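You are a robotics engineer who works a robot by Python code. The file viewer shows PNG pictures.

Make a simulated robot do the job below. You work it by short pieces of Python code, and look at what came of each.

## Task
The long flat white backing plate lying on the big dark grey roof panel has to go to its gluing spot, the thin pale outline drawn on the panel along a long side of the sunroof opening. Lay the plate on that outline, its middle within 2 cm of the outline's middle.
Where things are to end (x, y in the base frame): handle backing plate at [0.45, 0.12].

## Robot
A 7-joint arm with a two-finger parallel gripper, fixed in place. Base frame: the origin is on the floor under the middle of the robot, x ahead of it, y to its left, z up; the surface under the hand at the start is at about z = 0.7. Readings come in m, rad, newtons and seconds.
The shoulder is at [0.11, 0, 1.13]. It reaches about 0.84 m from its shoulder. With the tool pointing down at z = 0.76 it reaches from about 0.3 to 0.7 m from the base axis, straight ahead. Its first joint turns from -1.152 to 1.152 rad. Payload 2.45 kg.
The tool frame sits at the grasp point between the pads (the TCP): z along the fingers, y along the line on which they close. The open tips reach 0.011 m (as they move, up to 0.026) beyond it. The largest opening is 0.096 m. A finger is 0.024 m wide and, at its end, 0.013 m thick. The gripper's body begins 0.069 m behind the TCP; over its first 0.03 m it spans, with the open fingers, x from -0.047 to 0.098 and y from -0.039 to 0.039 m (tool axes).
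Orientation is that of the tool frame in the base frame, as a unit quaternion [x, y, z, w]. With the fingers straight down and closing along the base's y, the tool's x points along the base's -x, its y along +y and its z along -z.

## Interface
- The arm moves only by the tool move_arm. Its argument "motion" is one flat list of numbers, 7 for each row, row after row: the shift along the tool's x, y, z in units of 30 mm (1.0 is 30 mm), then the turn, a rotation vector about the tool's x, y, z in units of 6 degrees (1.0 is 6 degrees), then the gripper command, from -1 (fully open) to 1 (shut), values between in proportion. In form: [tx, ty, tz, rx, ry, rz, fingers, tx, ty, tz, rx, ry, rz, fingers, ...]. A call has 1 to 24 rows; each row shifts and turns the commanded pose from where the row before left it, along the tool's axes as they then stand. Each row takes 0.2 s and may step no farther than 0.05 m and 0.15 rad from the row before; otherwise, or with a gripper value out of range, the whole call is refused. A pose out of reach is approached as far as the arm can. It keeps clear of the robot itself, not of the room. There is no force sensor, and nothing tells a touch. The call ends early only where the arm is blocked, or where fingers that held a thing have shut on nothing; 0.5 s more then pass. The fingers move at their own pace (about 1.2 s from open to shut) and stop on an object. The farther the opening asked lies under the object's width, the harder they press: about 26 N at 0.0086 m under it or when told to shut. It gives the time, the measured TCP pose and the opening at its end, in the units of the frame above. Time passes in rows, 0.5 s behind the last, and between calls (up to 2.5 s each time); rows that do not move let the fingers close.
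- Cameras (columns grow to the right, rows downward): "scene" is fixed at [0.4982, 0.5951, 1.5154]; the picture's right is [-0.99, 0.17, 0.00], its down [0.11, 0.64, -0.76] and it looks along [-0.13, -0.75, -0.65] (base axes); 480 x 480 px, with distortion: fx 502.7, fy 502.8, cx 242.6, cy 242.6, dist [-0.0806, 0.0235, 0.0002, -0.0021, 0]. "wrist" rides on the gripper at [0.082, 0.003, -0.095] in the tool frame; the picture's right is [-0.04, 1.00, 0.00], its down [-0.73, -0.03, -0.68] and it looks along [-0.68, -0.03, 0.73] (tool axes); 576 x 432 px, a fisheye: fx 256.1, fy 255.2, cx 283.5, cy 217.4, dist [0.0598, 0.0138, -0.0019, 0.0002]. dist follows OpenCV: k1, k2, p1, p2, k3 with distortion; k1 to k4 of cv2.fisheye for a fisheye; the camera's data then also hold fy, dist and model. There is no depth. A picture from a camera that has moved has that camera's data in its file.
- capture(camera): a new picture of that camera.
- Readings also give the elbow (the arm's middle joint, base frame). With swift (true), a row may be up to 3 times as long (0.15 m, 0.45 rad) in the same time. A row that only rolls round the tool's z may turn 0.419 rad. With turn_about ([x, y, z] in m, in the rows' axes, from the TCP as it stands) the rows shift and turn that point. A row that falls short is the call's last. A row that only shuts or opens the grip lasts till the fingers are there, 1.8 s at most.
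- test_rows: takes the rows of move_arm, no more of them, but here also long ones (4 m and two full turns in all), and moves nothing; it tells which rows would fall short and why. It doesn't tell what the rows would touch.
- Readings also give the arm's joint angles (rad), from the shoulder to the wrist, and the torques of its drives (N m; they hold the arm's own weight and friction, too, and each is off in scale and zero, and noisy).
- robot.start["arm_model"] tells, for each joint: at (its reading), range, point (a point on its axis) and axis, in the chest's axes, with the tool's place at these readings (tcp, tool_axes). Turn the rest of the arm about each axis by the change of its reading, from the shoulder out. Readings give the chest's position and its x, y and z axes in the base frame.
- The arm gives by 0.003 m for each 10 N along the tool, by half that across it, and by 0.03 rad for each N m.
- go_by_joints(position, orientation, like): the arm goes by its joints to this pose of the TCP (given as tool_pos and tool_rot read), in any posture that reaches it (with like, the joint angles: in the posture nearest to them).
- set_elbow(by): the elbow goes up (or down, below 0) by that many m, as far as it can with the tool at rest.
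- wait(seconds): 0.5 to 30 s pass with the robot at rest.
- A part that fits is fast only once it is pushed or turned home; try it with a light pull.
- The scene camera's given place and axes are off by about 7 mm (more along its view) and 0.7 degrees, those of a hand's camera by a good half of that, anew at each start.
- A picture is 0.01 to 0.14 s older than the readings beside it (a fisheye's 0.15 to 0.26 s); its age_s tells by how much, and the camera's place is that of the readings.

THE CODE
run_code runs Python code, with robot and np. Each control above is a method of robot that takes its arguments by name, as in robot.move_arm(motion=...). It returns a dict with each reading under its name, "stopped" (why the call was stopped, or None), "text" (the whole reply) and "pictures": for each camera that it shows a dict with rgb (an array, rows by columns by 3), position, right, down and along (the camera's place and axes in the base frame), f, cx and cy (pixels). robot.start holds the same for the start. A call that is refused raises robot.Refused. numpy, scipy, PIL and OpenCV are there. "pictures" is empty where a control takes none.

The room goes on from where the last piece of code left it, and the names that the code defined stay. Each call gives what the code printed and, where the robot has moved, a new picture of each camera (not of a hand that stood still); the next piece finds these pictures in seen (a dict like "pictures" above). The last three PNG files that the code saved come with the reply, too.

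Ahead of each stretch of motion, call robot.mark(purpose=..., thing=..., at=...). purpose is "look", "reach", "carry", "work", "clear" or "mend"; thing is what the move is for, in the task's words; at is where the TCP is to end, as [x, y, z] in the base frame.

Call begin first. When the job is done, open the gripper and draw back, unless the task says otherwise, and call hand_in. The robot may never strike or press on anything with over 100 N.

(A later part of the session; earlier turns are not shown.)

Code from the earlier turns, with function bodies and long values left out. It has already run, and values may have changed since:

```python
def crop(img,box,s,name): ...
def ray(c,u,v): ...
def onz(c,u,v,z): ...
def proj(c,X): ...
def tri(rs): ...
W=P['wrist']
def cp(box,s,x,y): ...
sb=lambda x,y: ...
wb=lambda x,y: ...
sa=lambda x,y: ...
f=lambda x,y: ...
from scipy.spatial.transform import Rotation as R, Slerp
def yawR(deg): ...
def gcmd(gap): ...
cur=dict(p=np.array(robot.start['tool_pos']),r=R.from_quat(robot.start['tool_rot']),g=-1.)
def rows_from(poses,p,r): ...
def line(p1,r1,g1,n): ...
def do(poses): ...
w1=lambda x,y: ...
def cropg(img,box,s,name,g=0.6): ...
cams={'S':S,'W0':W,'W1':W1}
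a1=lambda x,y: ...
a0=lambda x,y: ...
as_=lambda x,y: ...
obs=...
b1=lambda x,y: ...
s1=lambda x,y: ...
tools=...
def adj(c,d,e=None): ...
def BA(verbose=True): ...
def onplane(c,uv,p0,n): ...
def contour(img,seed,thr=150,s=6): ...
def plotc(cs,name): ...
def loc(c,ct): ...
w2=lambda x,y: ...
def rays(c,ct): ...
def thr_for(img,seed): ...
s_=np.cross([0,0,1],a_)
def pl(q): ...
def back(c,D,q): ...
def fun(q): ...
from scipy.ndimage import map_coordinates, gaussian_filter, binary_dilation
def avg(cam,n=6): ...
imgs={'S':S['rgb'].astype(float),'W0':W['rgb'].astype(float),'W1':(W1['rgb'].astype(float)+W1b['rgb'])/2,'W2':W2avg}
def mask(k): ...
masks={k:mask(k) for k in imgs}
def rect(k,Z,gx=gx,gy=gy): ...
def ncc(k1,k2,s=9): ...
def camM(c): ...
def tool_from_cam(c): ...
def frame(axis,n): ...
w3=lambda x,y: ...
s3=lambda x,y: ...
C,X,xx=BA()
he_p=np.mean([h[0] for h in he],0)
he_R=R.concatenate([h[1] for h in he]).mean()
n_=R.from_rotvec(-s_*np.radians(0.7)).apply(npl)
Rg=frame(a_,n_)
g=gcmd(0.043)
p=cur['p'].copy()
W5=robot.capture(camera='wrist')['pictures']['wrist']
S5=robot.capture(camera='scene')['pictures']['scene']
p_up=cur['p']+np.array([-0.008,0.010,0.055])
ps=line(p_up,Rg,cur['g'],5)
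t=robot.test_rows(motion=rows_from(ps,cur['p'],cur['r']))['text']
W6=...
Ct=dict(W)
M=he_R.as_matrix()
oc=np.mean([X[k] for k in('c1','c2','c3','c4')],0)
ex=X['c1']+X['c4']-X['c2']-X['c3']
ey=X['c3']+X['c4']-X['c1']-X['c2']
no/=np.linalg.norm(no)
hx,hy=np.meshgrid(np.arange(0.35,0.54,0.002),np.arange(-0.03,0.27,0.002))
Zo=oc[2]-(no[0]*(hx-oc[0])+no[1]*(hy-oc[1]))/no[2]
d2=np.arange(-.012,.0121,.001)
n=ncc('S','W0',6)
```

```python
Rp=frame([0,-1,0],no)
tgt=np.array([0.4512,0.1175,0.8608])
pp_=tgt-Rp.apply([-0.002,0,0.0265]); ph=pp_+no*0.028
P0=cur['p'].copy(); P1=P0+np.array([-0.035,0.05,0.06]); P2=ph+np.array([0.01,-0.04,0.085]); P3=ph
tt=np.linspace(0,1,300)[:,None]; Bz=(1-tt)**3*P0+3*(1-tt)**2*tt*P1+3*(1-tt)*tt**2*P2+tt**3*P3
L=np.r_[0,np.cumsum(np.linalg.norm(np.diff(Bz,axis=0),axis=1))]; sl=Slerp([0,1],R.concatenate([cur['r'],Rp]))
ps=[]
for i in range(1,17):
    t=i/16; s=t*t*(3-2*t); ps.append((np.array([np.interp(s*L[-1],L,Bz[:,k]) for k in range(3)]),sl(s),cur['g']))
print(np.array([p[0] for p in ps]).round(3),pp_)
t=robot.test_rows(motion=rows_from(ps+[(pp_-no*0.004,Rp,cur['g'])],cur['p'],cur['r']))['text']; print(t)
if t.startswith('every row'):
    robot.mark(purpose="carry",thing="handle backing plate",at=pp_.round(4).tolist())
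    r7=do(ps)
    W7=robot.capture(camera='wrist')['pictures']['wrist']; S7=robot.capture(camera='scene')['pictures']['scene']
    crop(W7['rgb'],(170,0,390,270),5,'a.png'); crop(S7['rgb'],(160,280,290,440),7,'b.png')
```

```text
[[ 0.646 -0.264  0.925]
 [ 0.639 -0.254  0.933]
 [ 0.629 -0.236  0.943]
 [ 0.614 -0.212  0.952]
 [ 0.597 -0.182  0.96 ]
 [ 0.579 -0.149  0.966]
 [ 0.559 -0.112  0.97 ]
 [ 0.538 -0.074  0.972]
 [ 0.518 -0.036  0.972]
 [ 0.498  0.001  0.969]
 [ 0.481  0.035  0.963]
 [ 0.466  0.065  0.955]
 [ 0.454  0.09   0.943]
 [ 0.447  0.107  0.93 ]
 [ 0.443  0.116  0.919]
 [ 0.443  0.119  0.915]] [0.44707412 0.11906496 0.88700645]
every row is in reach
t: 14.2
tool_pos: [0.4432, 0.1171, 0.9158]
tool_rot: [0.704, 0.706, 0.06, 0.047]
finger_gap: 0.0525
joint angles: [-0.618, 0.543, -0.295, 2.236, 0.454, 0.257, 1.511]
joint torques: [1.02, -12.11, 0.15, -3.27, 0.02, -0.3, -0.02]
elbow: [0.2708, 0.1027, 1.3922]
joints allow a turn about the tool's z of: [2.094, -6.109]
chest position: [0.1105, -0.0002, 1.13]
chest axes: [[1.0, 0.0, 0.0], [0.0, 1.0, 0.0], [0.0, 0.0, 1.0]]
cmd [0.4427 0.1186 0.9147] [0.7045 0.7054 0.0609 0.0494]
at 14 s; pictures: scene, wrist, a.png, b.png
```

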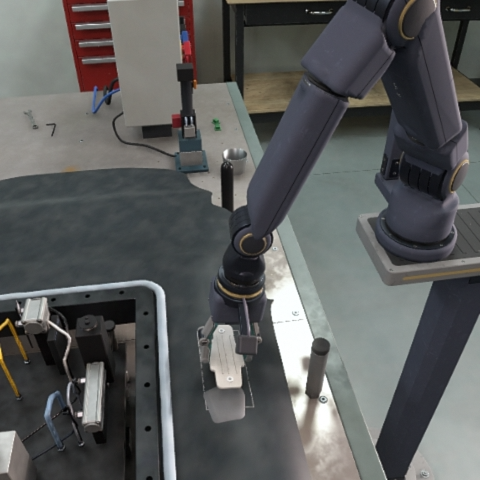

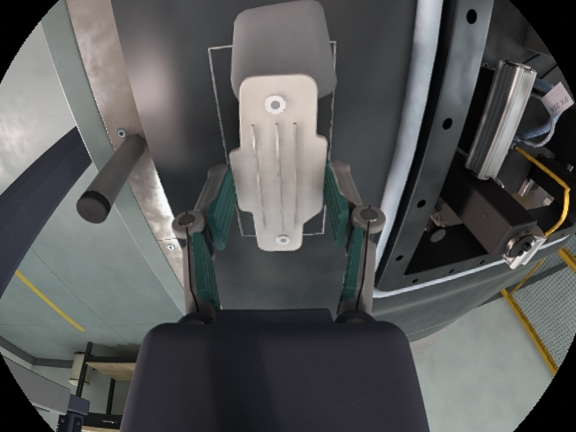

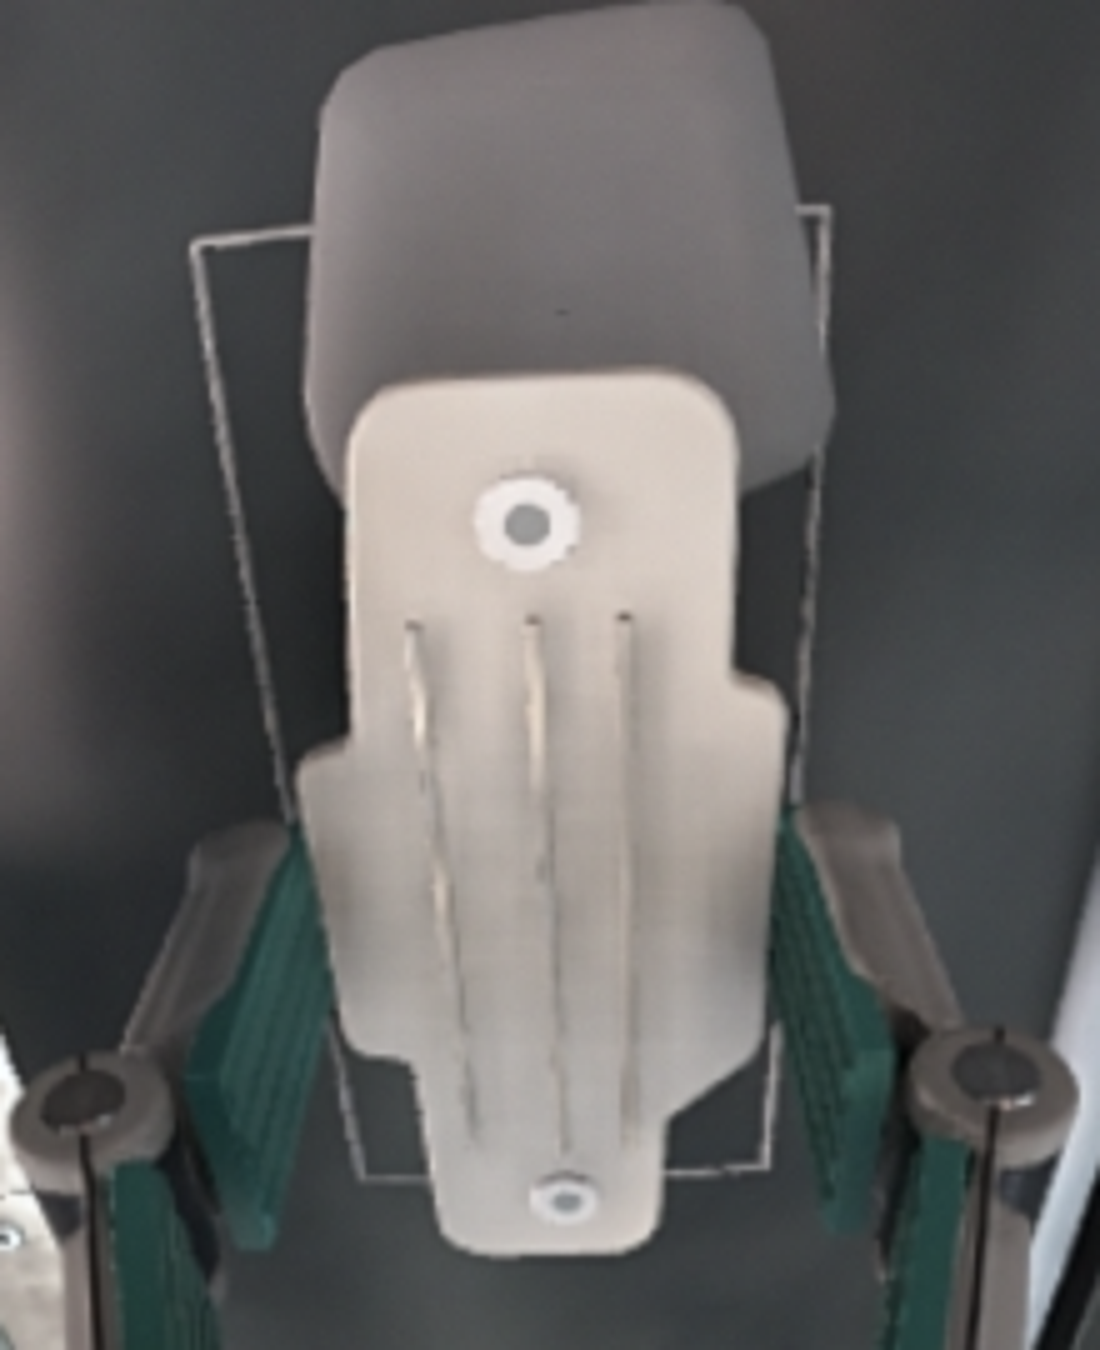

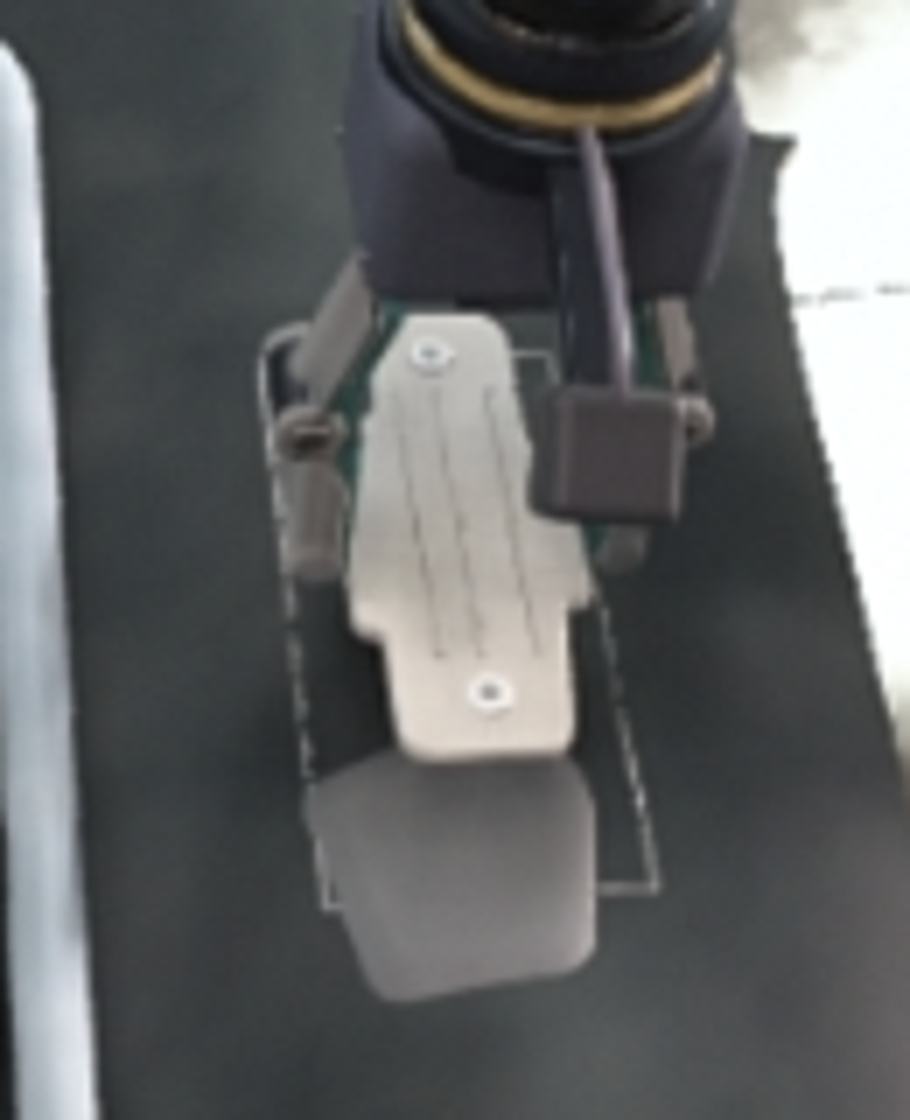

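```python
w7=lambda x,y:cp((170,0),5,x,y); s7=lambda x,y:cp((160,280),7,x,y)
cams['W7']=W7; tools['W7']=(np.array(r7['tool_pos']),R.from_quat(r7['tool_rot']))
obs['c3']['W7']=w7(196,245); obs['c4']['W7']=w7(826,211); obs['c2']['W7']=w7(362,1177); obs['c1']['W7']=w7(766,1165)
def dark(img,u,v,r=8):
    p=img[v-r:v+r+1,u-r:u+r+1].mean(2); w=np.clip((np.median(p)+p.min())/2-p,0,None); yy,xx_=np.mgrid[v-r:v+r+1,u-r:u+r+1]; return ((w*xx_).sum()/w.sum(),(w*yy).sum()/w.sum())
obs['h3']['W7']=dark(W7['rgb'],447,124,7); obs['h2']['W7']=dark(W7['rgb'],421,203,6); obs['h1']['W7']=dark(W7['rgb'],399,257,4)
obs['hN']={'W7':w7(527,524),'S':s7(490,692)}; obs['hF']={'W7':w7(566,1201),'S':s7(429,353)}
C,X,xx=BA()
he=[(tools[k][1].inv().apply(C[k]['position']-tools[k][0]),tools[k][1].inv()*R.from_matrix(camM(C[k]))) for k in tools]
he_p=np.mean([h[0] for h in he],0); he_R=R.concatenate([h[1] for h in he]).mean()
tp,tr=tool_from_cam(C['W7']); print(tp,tr.as_quat())
for k in('c1','c2','c3','c4','hN','hF'): print(k,tr.inv().apply(X[k]-tp).round(4))
```

```text
cost 22.26350419598377 scene [ 0.0016  0.0004 -0.0018  0.0157 -0.0064 -0.0049] wrist [ 0.0019  0.0021 -0.005  -0.0019  0.0043  0.0034]
h1 [ 0.5694 -0.0017  0.8769] [0.0008 0.001  0.0015] [0.0, 0.0, 0.0]
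h2 [0.5699 0.0709 0.8767] [0.0009 0.0009 0.0015] [0.2, 0.2, 0.1]
h3 [0.5697 0.1439 0.877 ] [0.0009 0.0008 0.0014] [0.4, 0.1, 0.2]
g1 [ 0.6119 -0.0589  0.8767] [0.0009 0.0012 0.0017] [0.0, 0.0]
g2 [ 0.6721 -0.0596  0.8765] [0.0007 0.0008 0.0014] [0.2, 0.1, 0.1]
g3 [ 0.7313 -0.0591  0.8769] [0.0008 0.0009 0.0015] [0.1, 0.1, 0.0]
g4 [ 0.7913 -0.059   0.8772] [0.0018 0.0011 0.0021] [0.1, 0.1]
g5 [ 0.8502 -0.0595  0.8783] [0.0024 0.0012 0.0022] [0.3, 0.1]
bN [ 0.6291 -0.2416  0.8504] [0.0005 0.0006 0.002 ] [0.1, 0.4, 0.2, 0.3]
bF [ 0.6893 -0.314   0.8473] [0.0012 0.0016 0.0025] [0.3, 0.2, 0.2, 0.2]
s1 [ 0.2655 -0.12    0.6964] [0.001  0.0018 0.0034] [0.2, 0.2]
s2 [ 0.2655 -0.3441  0.6921] [0.0012 0.0049 0.0056] [0.1, 0.1]
s3 [ 0.2658 -0.5583  0.697 ] [0.0015 0.0099 0.008 ] [0.0, 0.0]
s0 [0.2655 0.1003 0.6969] [0.0011 0.001  0.0024] [0.1, 0.1]
post [0.281  0.0823 0.8376] [0.0009 0.0007 0.0019] [0.3, 0.2]
c1 [0.4861 0.0407 0.8642] [0.0007 0.0009 0.0015] [0.2, 0.1, 0.2]
c2 [0.4156 0.0421 0.8547] [0.0007 0.0008 0.0015] [0.2, 0.0, 0.1]
c3 [0.416  0.1917 0.8555] [0.0008 0.0008 0.0015] [0.2, 0.0, 0.1]
c4 [0.4854 0.1919 0.8671] [0.0009 0.0008 0.0017] [0.4, 1.3, 0.3]
hN [0.4471 0.1653 0.8958] [0.0008 0.001  0.0024] [0.1, 0.2]
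hF [0.4476 0.0659 0.8893] [0.0007 0.0033 0.0033] [0.1, 0.2]
W0 [ 0.0126  0.0613 -0.0346  0.0119  0.0482  0.0112]
W1 [ 0.0126  0.0484 -0.0247  0.0119  0.0357  0.0211]
W3 [ 0.0126  0.0451 -0.0237  0.0119  0.0321  0.0222]
[-1.   0.1 -0.9  0.5  0.5  0.2  0.4  0.3  1.   0.7 -0.7 -0.3 -0.1 -0.4  0.3 -0.4  0.5 -0.4  0.4  0.2 -0.7  0.3  0.3 -0.3 -0.5  0.3 -0.2  0.5  1.3 -0.4 -0.3  0.3  0.2 -0.2  1.   0.5  0.4  0.2  0.4
  0.1 -0.2  0.   0.4  0.   0.5  0.   0.3 -0.2  0.1  0.4  0.2  0.  -0.2 -0.2 -0.   0.4 -0.2 -0.3  0.1]
[0.44362469 0.1187845  0.91542977] [-0.7046441  -0.70536298 -0.06031486 -0.04797782]
c1 [-0.0791  0.0341  0.0557]
c2 [-0.0777 -0.037   0.0544]
c3 [ 0.0719 -0.0365  0.0563]
c4 [0.0722 0.0339 0.0554]
hN [0.0461 0.0004 0.0207]
hF [-0.0533 -0.      0.0255]
at 14 s; pictures: none, as the robot has not moved
```

```python
pd=cur['p']+Rp.apply([0,-0.0012,0.029])
ps=line(pd,Rp,cur['g'],6)
t=robot.test_rows(motion=rows_from(ps,cur['p'],cur['r']))['text']; print(t)
if t.startswith('every row'):
    robot.mark(purpose="carry",thing="handle backing plate",at=pd.round(4).tolist())
    r8=do(ps)
    W8=robot.capture(camera='wrist')['pictures']['wrist']; S8=robot.capture(camera='scene')['pictures']['scene']
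    crop(W8['rgb'],(170,0,390,290),4,'a.png'); crop(S8['rgb'],(160,280,290,440),7,'b.png')
```

```text
every row is in reach
t: 15.7
tool_pos: [0.4466, 0.1188, 0.8887]
tool_rot: [0.705, 0.705, 0.059, 0.051]
finger_gap: 0.0525
joint angles: [-0.565, 0.628, -0.229, 2.218, 0.489, 0.182, 1.482]
joint torques: [1.25, -11.31, 0.36, -1.81, 0.01, -0.18, -0.02]
elbow: [0.2908, 0.1098, 1.3772]
joints allow a turn about the tool's z of: [2.269, -6.109]
chest position: [0.1104, -0.0002, 1.13]
chest axes: [[1.0, 0.0, 0.0001], [0.0, 1.0, 0.0], [-0.0001, 0.0, 1.0]]
cmd [0.446  0.1191 0.8858] [0.7045 0.7054 0.0609 0.0494]
at 16 s; pictures: scene, wrist, a.png, b.png
```

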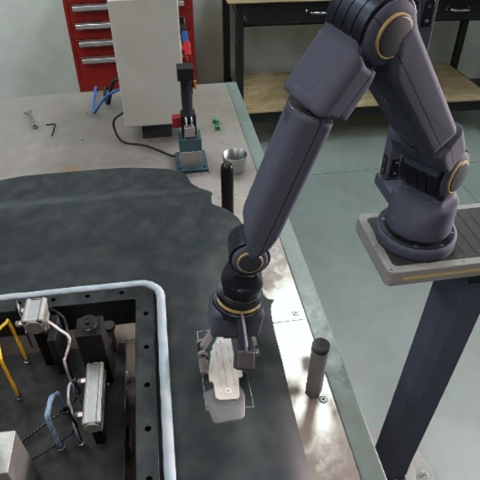

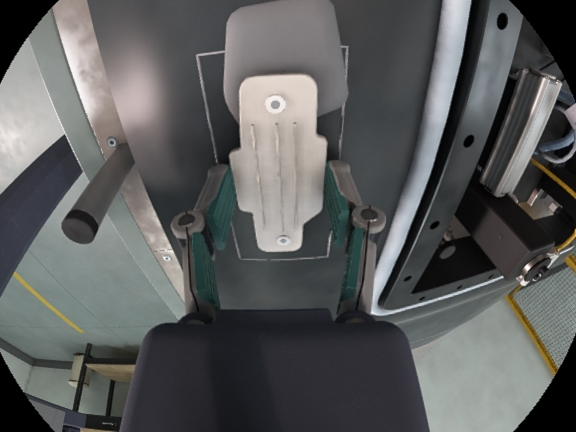

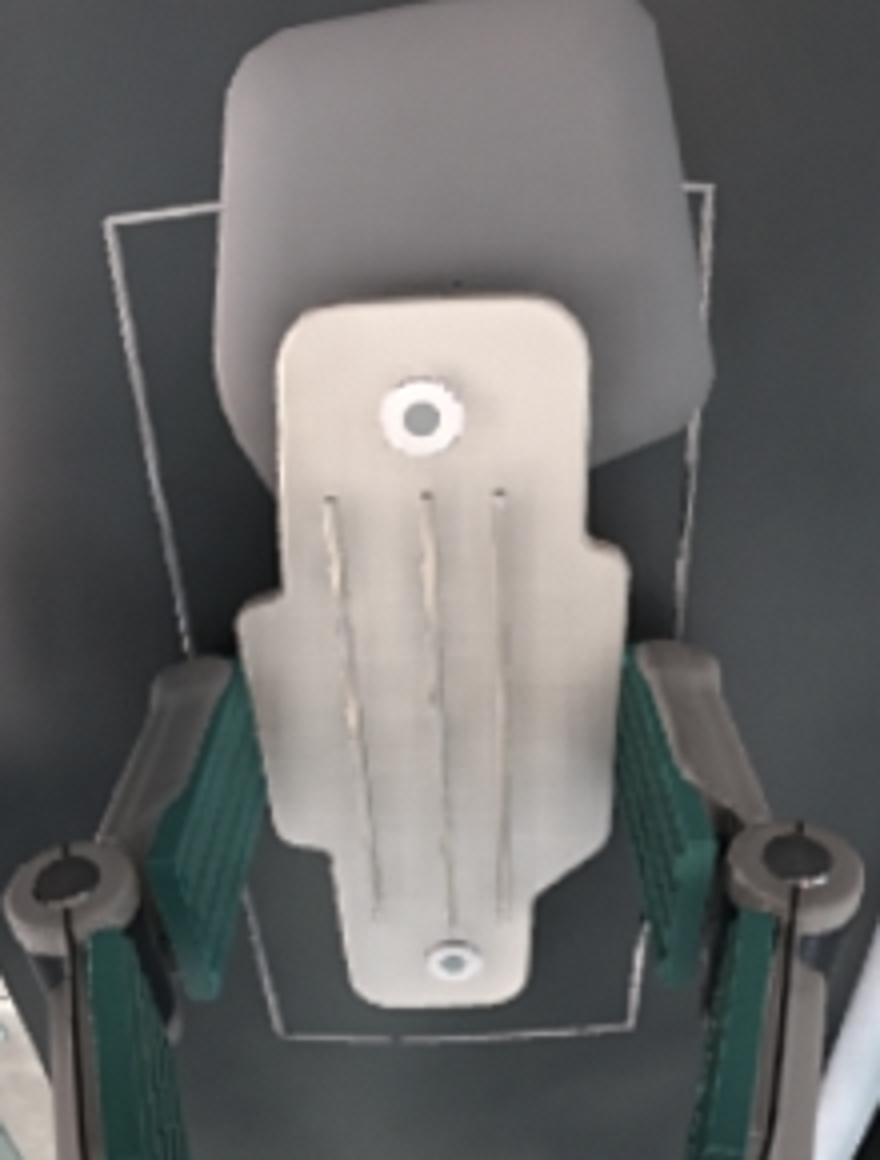

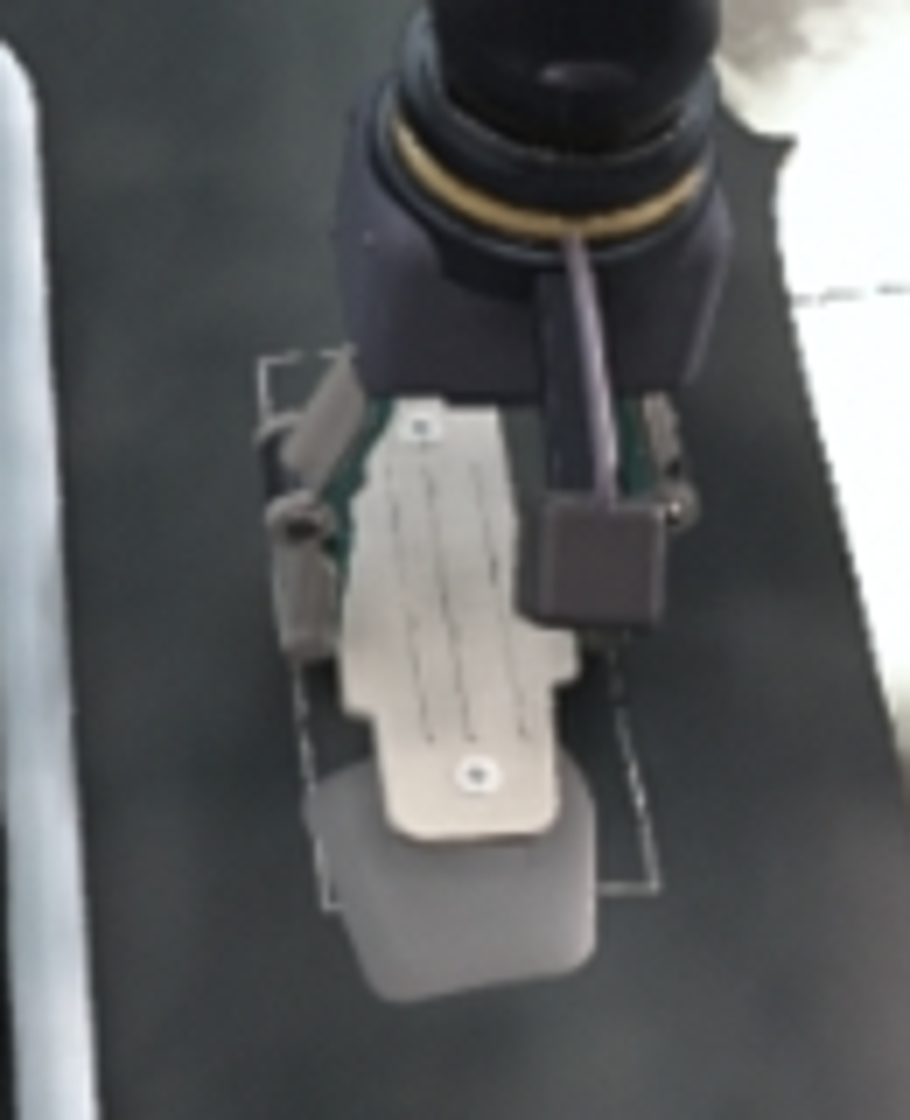

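```python
p=cur['p'].copy(); g=gcmd(0.072)
pe=p+no*0.15+np.array([-0.02,0,0])
ps=[(p,Rp,g),(p,Rp,g)]
for i in range(1,9):
    t=i/8; s=t*t*(3-2*t); ps.append((p+no*0.15*s+np.array([-0.02,0,0])*s*s,Rp,g+(-1-g)*s))
t=robot.test_rows(motion=rows_from(ps,cur['p'],cur['r']))['text']; print(t)
if t.startswith('every row'):
    robot.mark(purpose="clear",thing="handle backing plate",at=pe.round(4).tolist())
    r9=do(ps)
    W9=robot.capture(camera='wrist')['pictures']['wrist']; S9=robot.capture(camera='scene')['pictures']['scene']
    crop(W9['rgb'],(225,20,365,190),7,'a.png'); crop(S9['rgb'],(170,310,290,440),7,'b.png')
```

```text
every row is in reach
t: 18.8
tool_pos: [0.4042, 0.1163, 1.0351]
tool_rot: [0.703, 0.707, 0.059, 0.05]
finger_gap: 0.0951
joint angles: [-0.923, 0.119, -0.541, 2.288, 0.028, 0.604, 1.936]
joint torques: [0.55, -7.26, 0.34, -5.21, 0.02, -0.27, -0.02]
elbow: [0.1589, 0.0398, 1.448]
joints allow a turn about the tool's z of: [1.047, -5.061]
chest position: [0.1105, -0.0002, 1.13]
chest axes: [[1.0, 0.0, 0.0], [0.0, 1.0, 0.0], [0.0, 0.0, 1.0]]
cmd [0.4027 0.1166 1.034 ] [0.7045 0.7054 0.0609 0.0494]
at 19 s; pictures: scene, wrist, a.png, b.png
```

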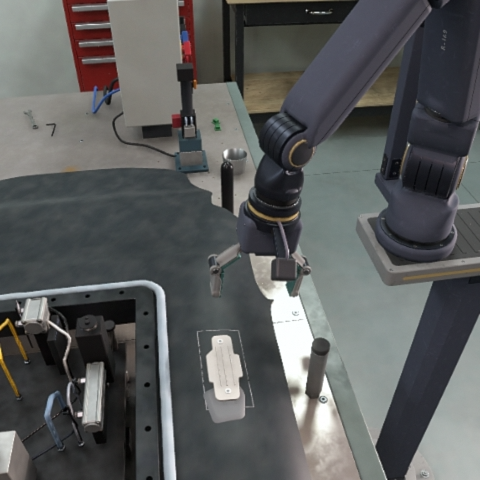

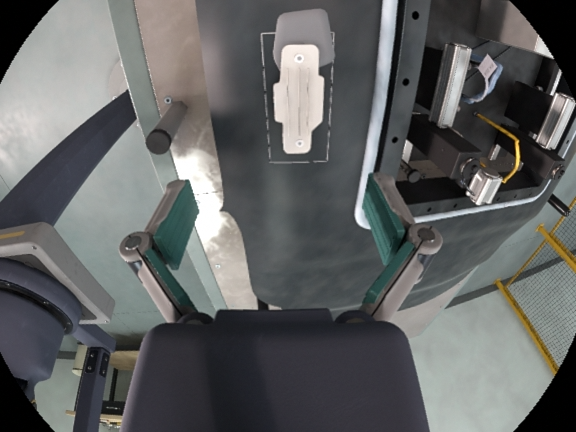

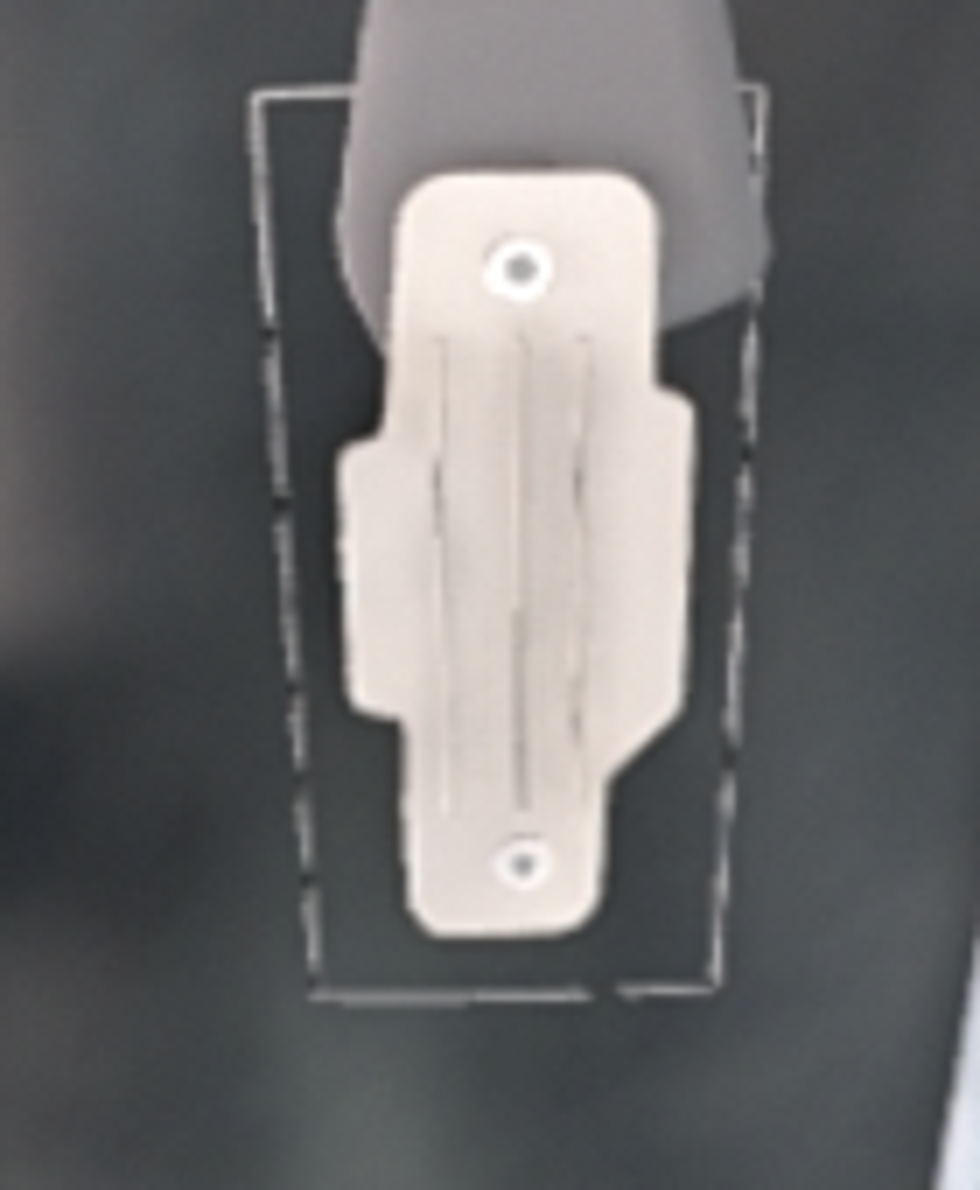

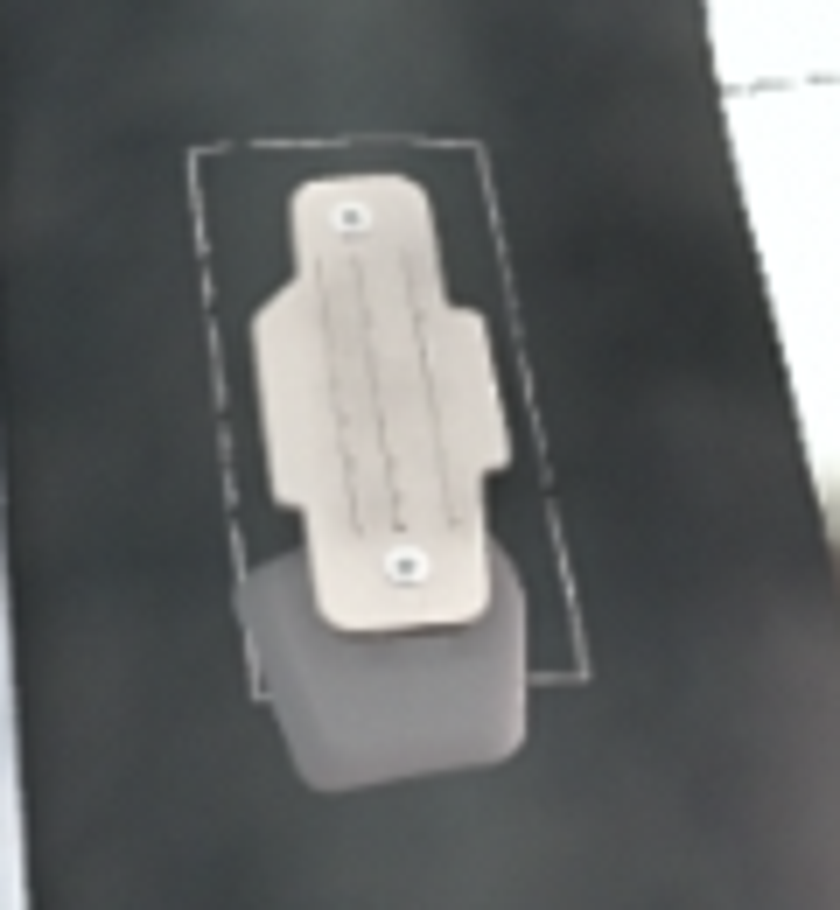

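```python
C9=adj(W9,xx[6:12]); w9=lambda x,y:cp((225,20),7,x,y)
o_=np.mean([onplane(C9,w9(*u),oc,no) for u in [(256,97),(762,88),(716,990),(314,996)]],0)
e_=[onplane(C9,w9(*u),oc+no*.004,no) for u in [(521,171),(523,937)]]
print(o_.round(4),np.mean(e_,0).round(4),(e_[0]-e_[1]).round(4))
print([onplane(C['S'],sb(*u),oc+no*.007,no).round(4) for u in [(350,216),(405,566)]])
```

```text
[0.449  0.1153 0.8604] [0.4495 0.116  0.8645] [0.0003 0.1261 0.0021]
[array([0.451 , 0.0692, 0.867 ]), array([0.4513, 0.167 , 0.8687])]
at 19 s; pictures: none, as the robot has not moved
```

Request:
hand_in()

```text
Handed in.
```

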